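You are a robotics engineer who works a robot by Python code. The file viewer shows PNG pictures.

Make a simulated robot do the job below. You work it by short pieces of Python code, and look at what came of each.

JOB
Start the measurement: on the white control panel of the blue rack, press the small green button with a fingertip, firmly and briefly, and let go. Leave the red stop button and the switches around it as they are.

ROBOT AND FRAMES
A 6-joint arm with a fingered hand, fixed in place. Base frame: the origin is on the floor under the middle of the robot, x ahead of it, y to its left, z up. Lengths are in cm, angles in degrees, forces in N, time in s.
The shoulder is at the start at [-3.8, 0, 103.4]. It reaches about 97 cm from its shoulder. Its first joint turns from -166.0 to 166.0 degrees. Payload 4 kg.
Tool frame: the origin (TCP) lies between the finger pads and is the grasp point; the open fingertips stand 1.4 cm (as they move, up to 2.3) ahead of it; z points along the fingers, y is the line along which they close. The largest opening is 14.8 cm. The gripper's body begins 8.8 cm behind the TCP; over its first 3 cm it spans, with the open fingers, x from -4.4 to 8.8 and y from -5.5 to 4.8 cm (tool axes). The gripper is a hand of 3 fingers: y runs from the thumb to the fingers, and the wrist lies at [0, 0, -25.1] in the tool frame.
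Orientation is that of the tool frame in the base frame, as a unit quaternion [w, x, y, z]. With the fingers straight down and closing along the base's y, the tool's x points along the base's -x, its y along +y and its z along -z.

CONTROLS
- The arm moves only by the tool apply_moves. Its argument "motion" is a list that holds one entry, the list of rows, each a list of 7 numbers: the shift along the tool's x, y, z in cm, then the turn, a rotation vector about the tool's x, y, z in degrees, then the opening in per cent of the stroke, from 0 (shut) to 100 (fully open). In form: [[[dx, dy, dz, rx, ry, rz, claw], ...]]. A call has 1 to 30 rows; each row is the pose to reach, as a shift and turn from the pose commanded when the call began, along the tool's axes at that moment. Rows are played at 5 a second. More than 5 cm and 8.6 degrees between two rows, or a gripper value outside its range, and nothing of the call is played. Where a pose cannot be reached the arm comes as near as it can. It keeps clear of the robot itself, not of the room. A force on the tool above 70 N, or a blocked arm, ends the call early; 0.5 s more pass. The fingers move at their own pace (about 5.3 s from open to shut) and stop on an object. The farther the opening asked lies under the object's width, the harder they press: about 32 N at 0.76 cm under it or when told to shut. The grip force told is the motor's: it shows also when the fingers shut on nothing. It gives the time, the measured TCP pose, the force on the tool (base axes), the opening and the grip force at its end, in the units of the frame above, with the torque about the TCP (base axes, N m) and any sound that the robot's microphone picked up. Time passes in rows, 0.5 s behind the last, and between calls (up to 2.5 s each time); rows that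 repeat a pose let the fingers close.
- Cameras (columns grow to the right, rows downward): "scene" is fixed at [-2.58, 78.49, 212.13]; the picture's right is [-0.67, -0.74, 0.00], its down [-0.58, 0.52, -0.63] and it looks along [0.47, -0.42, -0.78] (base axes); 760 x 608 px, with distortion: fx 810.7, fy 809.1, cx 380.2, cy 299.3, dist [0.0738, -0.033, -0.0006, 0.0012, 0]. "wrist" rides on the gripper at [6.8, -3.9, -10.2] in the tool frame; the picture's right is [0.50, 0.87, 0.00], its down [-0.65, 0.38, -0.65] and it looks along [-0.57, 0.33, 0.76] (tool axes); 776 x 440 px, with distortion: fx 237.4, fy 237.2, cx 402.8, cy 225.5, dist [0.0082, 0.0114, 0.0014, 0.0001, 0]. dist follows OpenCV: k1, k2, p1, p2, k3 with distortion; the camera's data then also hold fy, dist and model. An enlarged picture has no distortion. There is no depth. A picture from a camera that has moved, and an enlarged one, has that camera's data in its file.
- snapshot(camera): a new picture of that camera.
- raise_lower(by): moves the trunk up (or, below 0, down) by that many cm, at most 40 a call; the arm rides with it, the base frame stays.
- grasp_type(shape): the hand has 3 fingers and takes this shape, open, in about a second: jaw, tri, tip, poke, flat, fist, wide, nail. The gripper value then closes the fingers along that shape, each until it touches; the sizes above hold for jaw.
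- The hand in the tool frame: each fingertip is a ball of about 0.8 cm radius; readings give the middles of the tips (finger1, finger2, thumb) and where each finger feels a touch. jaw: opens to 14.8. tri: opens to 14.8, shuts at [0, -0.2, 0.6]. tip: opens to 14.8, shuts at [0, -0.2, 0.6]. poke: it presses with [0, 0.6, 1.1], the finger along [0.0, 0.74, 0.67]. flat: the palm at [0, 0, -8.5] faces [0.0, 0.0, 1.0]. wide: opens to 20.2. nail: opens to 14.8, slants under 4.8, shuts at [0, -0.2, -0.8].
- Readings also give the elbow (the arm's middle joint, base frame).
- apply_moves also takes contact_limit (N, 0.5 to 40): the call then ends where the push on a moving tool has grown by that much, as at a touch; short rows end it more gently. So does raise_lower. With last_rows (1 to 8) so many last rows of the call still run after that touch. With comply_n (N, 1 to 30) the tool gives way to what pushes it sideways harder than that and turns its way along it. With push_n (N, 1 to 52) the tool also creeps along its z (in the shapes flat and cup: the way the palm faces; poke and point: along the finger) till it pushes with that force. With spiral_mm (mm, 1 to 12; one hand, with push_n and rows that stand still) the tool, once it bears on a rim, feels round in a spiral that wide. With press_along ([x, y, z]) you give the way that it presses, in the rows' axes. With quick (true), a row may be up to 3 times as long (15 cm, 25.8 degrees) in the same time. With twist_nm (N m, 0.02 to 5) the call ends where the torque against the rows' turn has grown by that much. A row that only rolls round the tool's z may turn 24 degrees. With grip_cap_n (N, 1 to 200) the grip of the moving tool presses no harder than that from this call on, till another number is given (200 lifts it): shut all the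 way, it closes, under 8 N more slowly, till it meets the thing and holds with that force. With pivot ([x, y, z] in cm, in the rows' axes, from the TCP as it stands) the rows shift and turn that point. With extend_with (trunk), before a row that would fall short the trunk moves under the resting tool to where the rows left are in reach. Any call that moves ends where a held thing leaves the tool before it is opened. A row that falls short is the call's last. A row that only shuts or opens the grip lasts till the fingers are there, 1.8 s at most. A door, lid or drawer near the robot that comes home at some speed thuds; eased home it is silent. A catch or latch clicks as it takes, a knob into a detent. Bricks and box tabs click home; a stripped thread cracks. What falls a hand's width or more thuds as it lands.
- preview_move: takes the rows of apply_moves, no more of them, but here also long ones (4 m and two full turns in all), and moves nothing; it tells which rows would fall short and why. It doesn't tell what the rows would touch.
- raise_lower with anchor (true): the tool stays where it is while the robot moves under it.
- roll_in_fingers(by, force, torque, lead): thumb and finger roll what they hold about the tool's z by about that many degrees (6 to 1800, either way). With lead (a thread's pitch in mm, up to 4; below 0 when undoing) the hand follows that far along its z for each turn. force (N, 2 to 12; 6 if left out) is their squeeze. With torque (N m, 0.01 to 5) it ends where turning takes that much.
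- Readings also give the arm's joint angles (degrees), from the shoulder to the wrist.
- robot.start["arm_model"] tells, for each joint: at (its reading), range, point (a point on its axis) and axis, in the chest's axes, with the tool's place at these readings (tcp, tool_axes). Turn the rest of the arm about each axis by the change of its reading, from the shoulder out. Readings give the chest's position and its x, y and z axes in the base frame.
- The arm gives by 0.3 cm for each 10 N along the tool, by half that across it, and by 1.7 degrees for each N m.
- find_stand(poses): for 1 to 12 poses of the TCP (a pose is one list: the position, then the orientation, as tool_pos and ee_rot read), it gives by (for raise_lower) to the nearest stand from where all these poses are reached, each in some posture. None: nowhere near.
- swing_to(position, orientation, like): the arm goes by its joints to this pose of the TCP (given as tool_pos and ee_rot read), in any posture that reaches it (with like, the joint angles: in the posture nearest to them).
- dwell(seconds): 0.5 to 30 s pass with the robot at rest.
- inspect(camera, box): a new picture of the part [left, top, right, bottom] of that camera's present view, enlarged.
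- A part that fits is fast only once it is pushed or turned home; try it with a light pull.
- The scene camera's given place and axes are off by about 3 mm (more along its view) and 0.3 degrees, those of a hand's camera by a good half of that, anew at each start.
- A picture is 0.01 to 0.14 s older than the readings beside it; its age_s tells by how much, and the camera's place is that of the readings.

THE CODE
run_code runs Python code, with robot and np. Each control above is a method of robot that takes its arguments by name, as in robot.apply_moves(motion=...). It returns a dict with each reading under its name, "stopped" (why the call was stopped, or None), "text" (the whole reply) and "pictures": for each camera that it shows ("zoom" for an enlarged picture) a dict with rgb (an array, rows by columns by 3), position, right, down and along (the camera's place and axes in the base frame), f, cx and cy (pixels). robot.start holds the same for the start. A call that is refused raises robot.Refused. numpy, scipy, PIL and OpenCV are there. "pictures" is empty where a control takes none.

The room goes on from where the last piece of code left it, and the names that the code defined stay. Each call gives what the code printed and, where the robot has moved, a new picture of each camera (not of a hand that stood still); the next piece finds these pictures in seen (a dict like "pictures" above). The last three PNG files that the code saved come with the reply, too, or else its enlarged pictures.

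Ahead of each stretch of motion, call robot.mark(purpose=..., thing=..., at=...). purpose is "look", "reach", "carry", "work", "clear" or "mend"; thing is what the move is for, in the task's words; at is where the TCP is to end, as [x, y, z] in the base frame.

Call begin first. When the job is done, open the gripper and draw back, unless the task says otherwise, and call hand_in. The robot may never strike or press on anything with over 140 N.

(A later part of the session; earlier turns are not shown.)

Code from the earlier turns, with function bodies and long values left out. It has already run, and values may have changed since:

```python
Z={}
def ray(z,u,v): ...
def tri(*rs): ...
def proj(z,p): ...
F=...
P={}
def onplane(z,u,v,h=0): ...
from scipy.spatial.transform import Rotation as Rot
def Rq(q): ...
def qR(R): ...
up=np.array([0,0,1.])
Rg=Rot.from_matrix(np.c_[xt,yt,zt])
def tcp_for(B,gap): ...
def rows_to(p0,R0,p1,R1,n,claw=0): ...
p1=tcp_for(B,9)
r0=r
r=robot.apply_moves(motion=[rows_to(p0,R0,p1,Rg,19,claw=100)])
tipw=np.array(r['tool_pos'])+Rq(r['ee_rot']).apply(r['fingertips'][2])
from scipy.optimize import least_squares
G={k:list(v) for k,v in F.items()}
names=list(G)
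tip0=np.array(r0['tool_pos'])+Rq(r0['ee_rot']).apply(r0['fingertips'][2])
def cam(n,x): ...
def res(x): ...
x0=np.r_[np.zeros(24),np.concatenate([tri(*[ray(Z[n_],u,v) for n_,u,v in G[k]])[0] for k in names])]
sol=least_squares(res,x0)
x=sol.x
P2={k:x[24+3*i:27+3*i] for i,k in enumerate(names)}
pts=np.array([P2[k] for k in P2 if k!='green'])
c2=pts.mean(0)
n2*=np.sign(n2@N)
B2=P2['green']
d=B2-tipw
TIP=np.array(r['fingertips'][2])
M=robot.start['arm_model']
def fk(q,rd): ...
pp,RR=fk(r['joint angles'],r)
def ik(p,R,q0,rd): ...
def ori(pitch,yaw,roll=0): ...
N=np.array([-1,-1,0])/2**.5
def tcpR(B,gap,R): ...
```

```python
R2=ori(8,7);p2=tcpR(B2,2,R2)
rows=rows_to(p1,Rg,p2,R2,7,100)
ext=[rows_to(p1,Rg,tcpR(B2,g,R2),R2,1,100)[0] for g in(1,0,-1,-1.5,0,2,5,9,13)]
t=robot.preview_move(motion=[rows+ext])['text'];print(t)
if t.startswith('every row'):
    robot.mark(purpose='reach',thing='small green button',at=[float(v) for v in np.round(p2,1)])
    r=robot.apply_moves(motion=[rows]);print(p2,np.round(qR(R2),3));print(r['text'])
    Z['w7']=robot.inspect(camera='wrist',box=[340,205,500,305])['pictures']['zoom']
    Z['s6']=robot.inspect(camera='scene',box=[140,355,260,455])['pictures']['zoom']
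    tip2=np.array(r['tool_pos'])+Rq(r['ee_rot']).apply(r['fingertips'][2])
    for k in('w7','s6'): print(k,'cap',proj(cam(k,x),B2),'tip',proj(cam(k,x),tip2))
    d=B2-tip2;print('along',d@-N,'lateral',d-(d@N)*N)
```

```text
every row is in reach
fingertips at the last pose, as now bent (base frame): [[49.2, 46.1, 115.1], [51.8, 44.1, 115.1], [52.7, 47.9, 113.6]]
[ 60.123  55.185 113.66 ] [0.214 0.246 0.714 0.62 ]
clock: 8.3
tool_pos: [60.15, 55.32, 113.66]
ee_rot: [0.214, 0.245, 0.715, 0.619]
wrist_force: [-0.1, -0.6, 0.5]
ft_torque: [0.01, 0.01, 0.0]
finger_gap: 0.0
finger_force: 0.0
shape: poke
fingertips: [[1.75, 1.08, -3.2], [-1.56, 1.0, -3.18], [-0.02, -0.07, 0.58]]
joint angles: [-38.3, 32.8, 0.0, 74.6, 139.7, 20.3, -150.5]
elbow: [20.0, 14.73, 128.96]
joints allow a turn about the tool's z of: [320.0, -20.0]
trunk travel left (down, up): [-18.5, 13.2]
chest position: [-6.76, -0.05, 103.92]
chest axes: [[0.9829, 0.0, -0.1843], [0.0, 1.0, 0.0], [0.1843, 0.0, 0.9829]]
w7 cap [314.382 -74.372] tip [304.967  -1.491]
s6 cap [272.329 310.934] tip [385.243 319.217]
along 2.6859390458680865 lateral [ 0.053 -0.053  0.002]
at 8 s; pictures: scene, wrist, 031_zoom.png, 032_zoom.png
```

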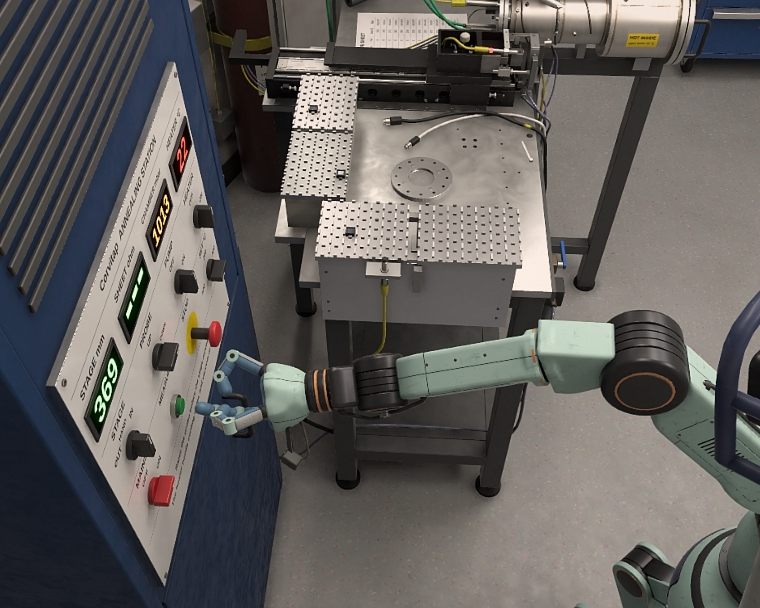

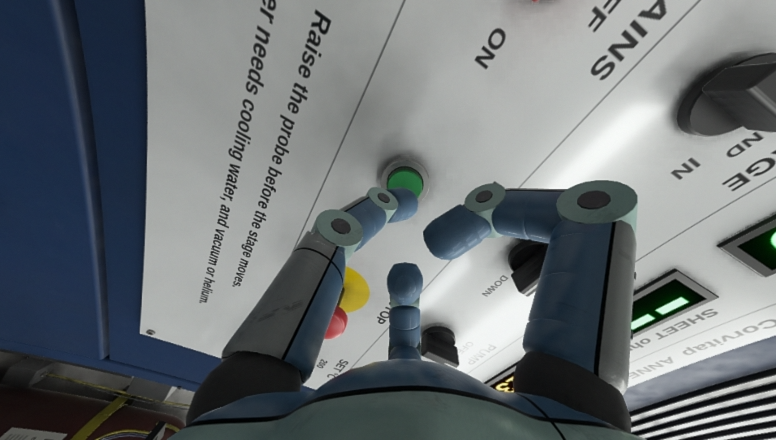

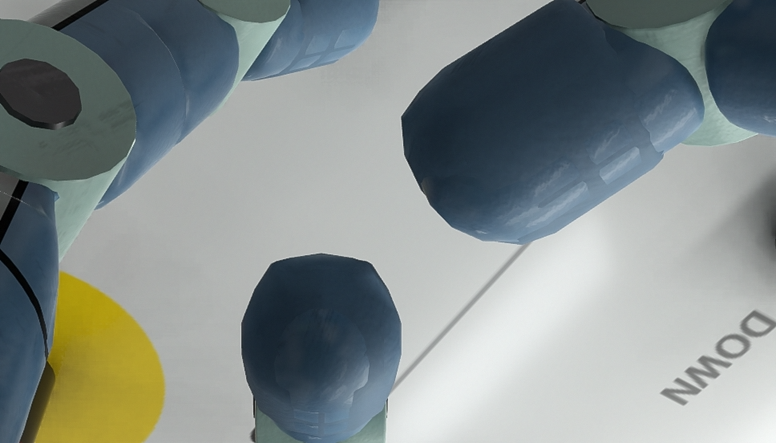

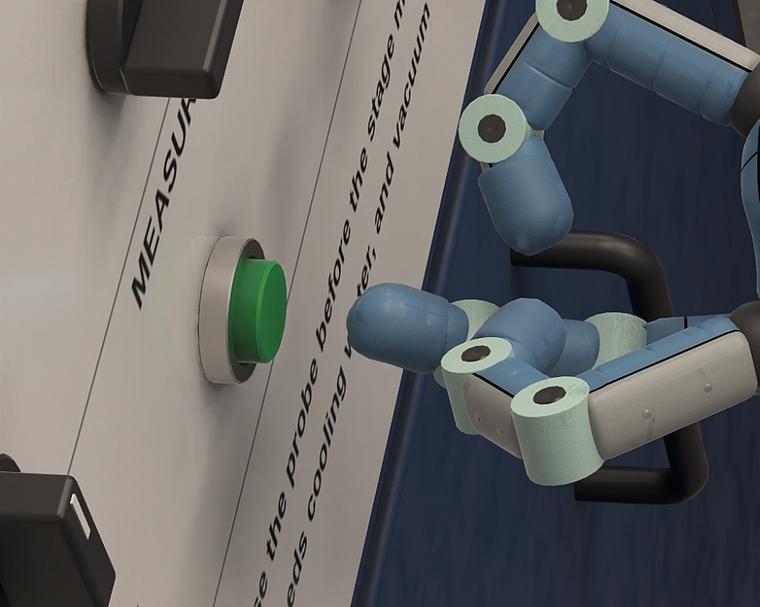

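```python
Z['w8']=robot.inspect(camera='wrist',box=[340,150,480,230])['pictures']['zoom']
print('cap',proj(cam('w8',x),B2),'tip',proj(cam('w8',x),tip2))
Z['before']=robot.inspect(camera='scene',box=[40,110,290,530])['pictures']['zoom']
```

```text
cap [351.395 211.329] tip [339.655 302.213]
at 8 s; pictures: 034_zoom.png, 035_zoom.png
```

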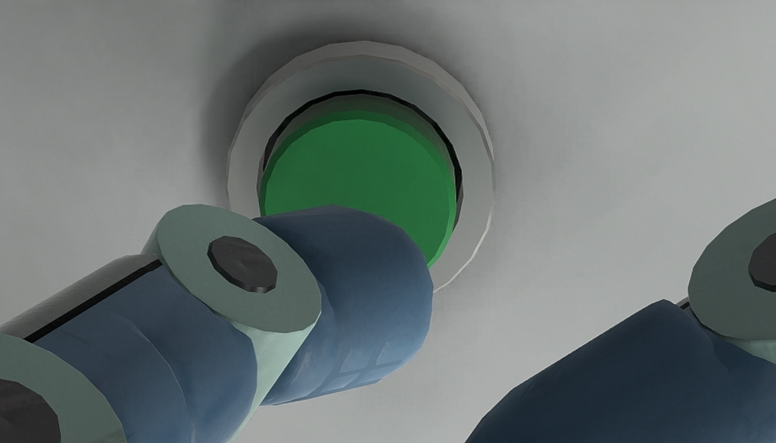

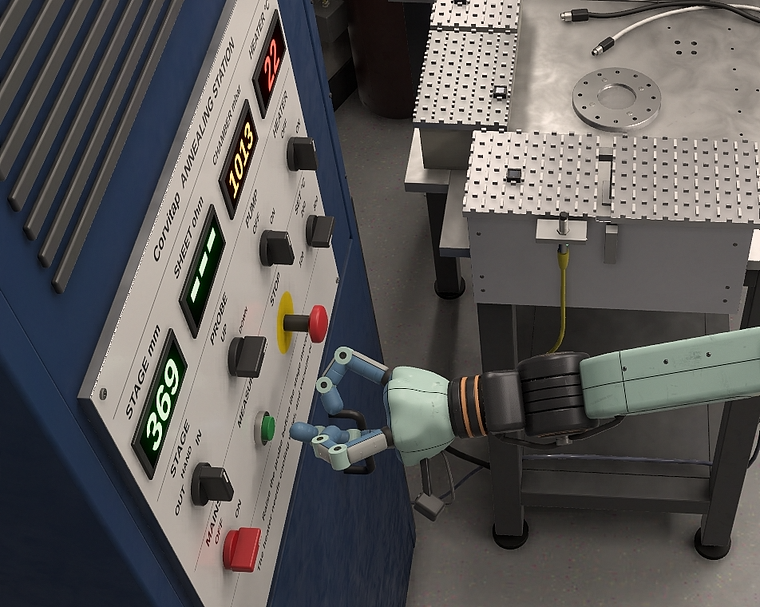

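```python
u=R2.inv().apply(-N)
adv=[0.5,1.0,1.4,1.7,1.9,2.1,2.3,2.5,2.7,2.9,3.1,3.3, 3.3,2.0,0.3]
rows=[[*map(float,u*a),0,0,0,100] for a in adv]
robot.mark(purpose='work',thing='small green button',at=[float(v) for v in np.round(tcpR(B2,-0.4,R2),1)])
r=robot.apply_moves(motion=[rows],contact_limit=10,last_rows=3)
print(r['stopped']);print(r['text'])
Z['after']=robot.inspect(camera='scene',box=[40,110,290,530])['pictures']['zoom']
```

```text
None
clock: 11.7
tool_pos: [59.89, 54.76, 113.67]
ee_rot: [0.215, 0.244, 0.715, 0.619]
wrist_force: [-0.6, -0.5, -1.1]
ft_torque: [-0.03, -0.01, 0.03]
finger_gap: 0.0
finger_force: 0.0
shape: poke
fingertips: [[1.75, 1.08, -3.2], [-1.56, 1.0, -3.18], [-0.02, -0.07, 0.58]]
joint angles: [-38.0, 32.0, 0.0, 76.2, 140.5, 21.1, -151.4]
elbow: [19.53, 14.2, 129.23]
joints allow a turn about the tool's z of: [320.0, -20.0]
a touch in row 10; it went on from row 13
trunk travel left (down, up): [-18.4, 13.2]
chest position: [-6.75, -0.04, 103.92]
chest axes: [[0.9828, 0.0, -0.1844], [0.0, 1.0, -0.0001], [0.1844, 0.0001, 0.9828]]
heard: click
at 12 s; pictures: scene, wrist, 037_zoom.png
```

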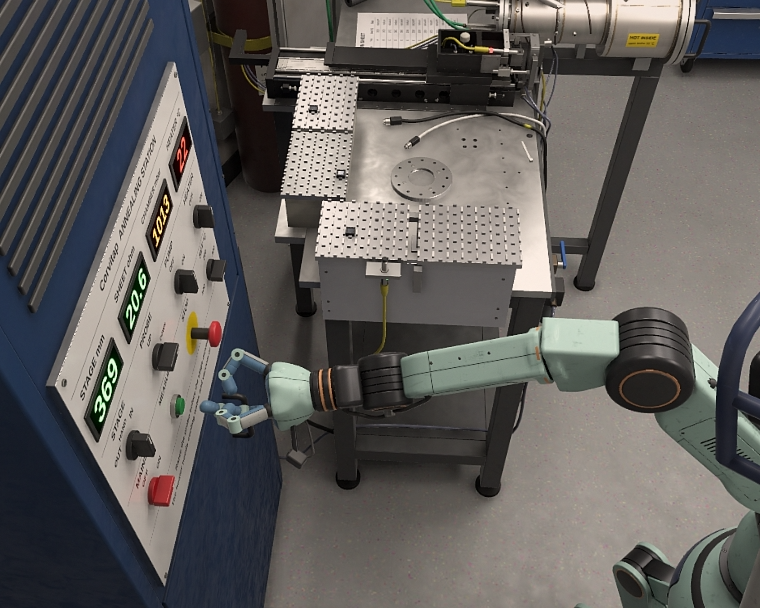

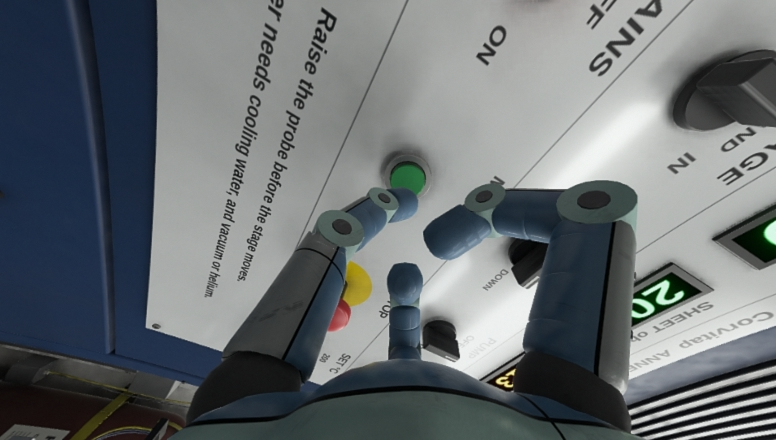

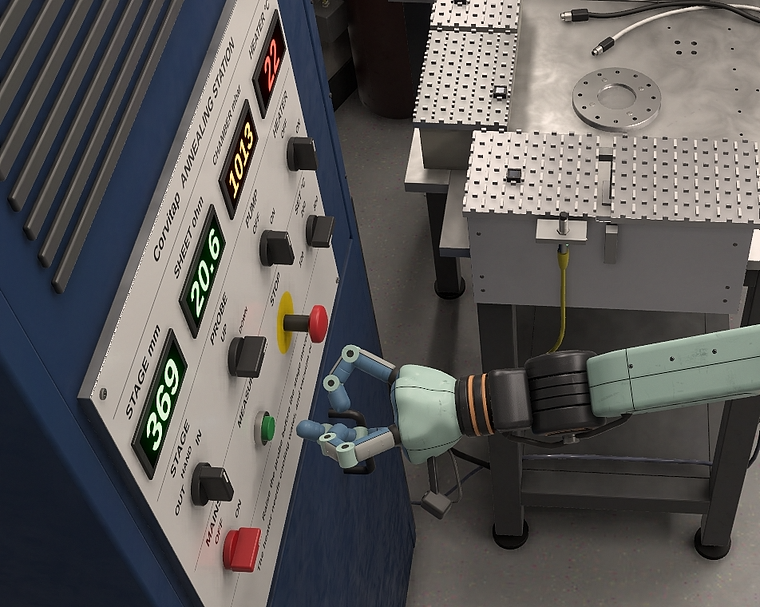

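```python
pc=np.array(r['tool_pos']);p3=pc+N*14
rows=rows_to(pc,R2,p3,R2,6,100)
t=robot.preview_move(motion=[rows])['text'];print(t)
if t.startswith('every row'):
    robot.mark(purpose='clear',thing='small green button',at=[float(v) for v in np.round(p3,1)])
    r=robot.apply_moves(motion=[rows]);print(r['stopped'])
    r=robot.grasp_type(shape='jaw');print(r['text'])
    robot.inspect(camera='scene',box=[40,110,290,530])
```

```text
every row is in reach
fingertips at the last pose, as now bent (base frame): [[46.5, 43.5, 115.1], [49.1, 41.4, 115.1], [50.1, 45.3, 113.6]]
None
clock: 14.2
tool_pos: [49.67, 44.74, 113.46]
ee_rot: [0.214, 0.245, 0.715, 0.619]
wrist_force: [-0.8, 0.8, 0.0]
ft_torque: [-0.02, -0.01, -0.02]
finger_gap: 14.66
finger_force: 0.0
shape: jaw
fingertips: [[6.86, 3.98, 0.62], [-6.97, 4.04, 0.59], [-0.05, -8.0, 0.68]]
joint angles: [-35.7, 12.5, 0.0, 109.6, 151.2, 33.8, -164.5]
elbow: [12.43, 6.95, 136.62]
trunk travel left (down, up): [-18.4, 13.2]
chest position: [-6.76, -0.05, 103.92]
chest axes: [[0.9829, 0.0, -0.1843], [0.0, 1.0, 0.0], [0.1843, 0.0, 0.9829]]
at 14 s; pictures: scene, wrist, 042_zoom.png
```

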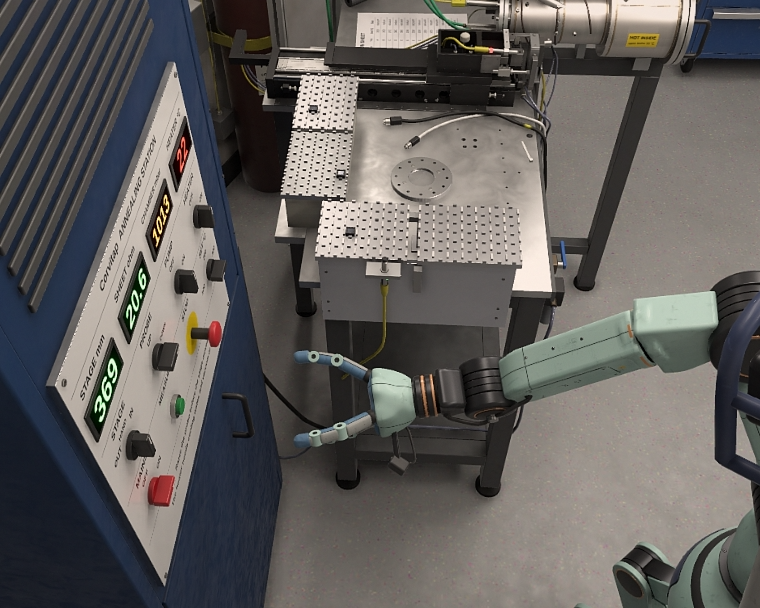

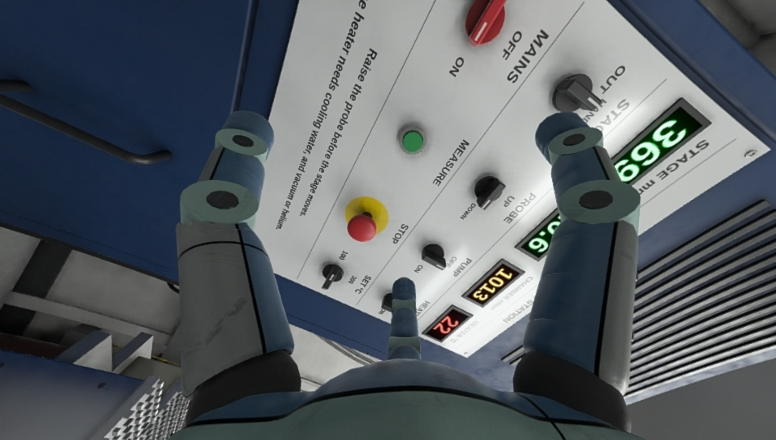

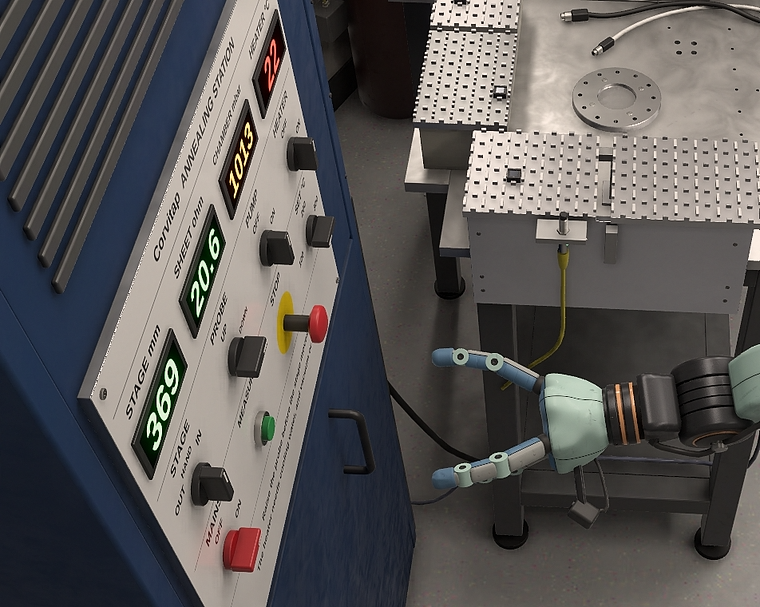

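Request:
hand_in()

```text
Handed in.
```

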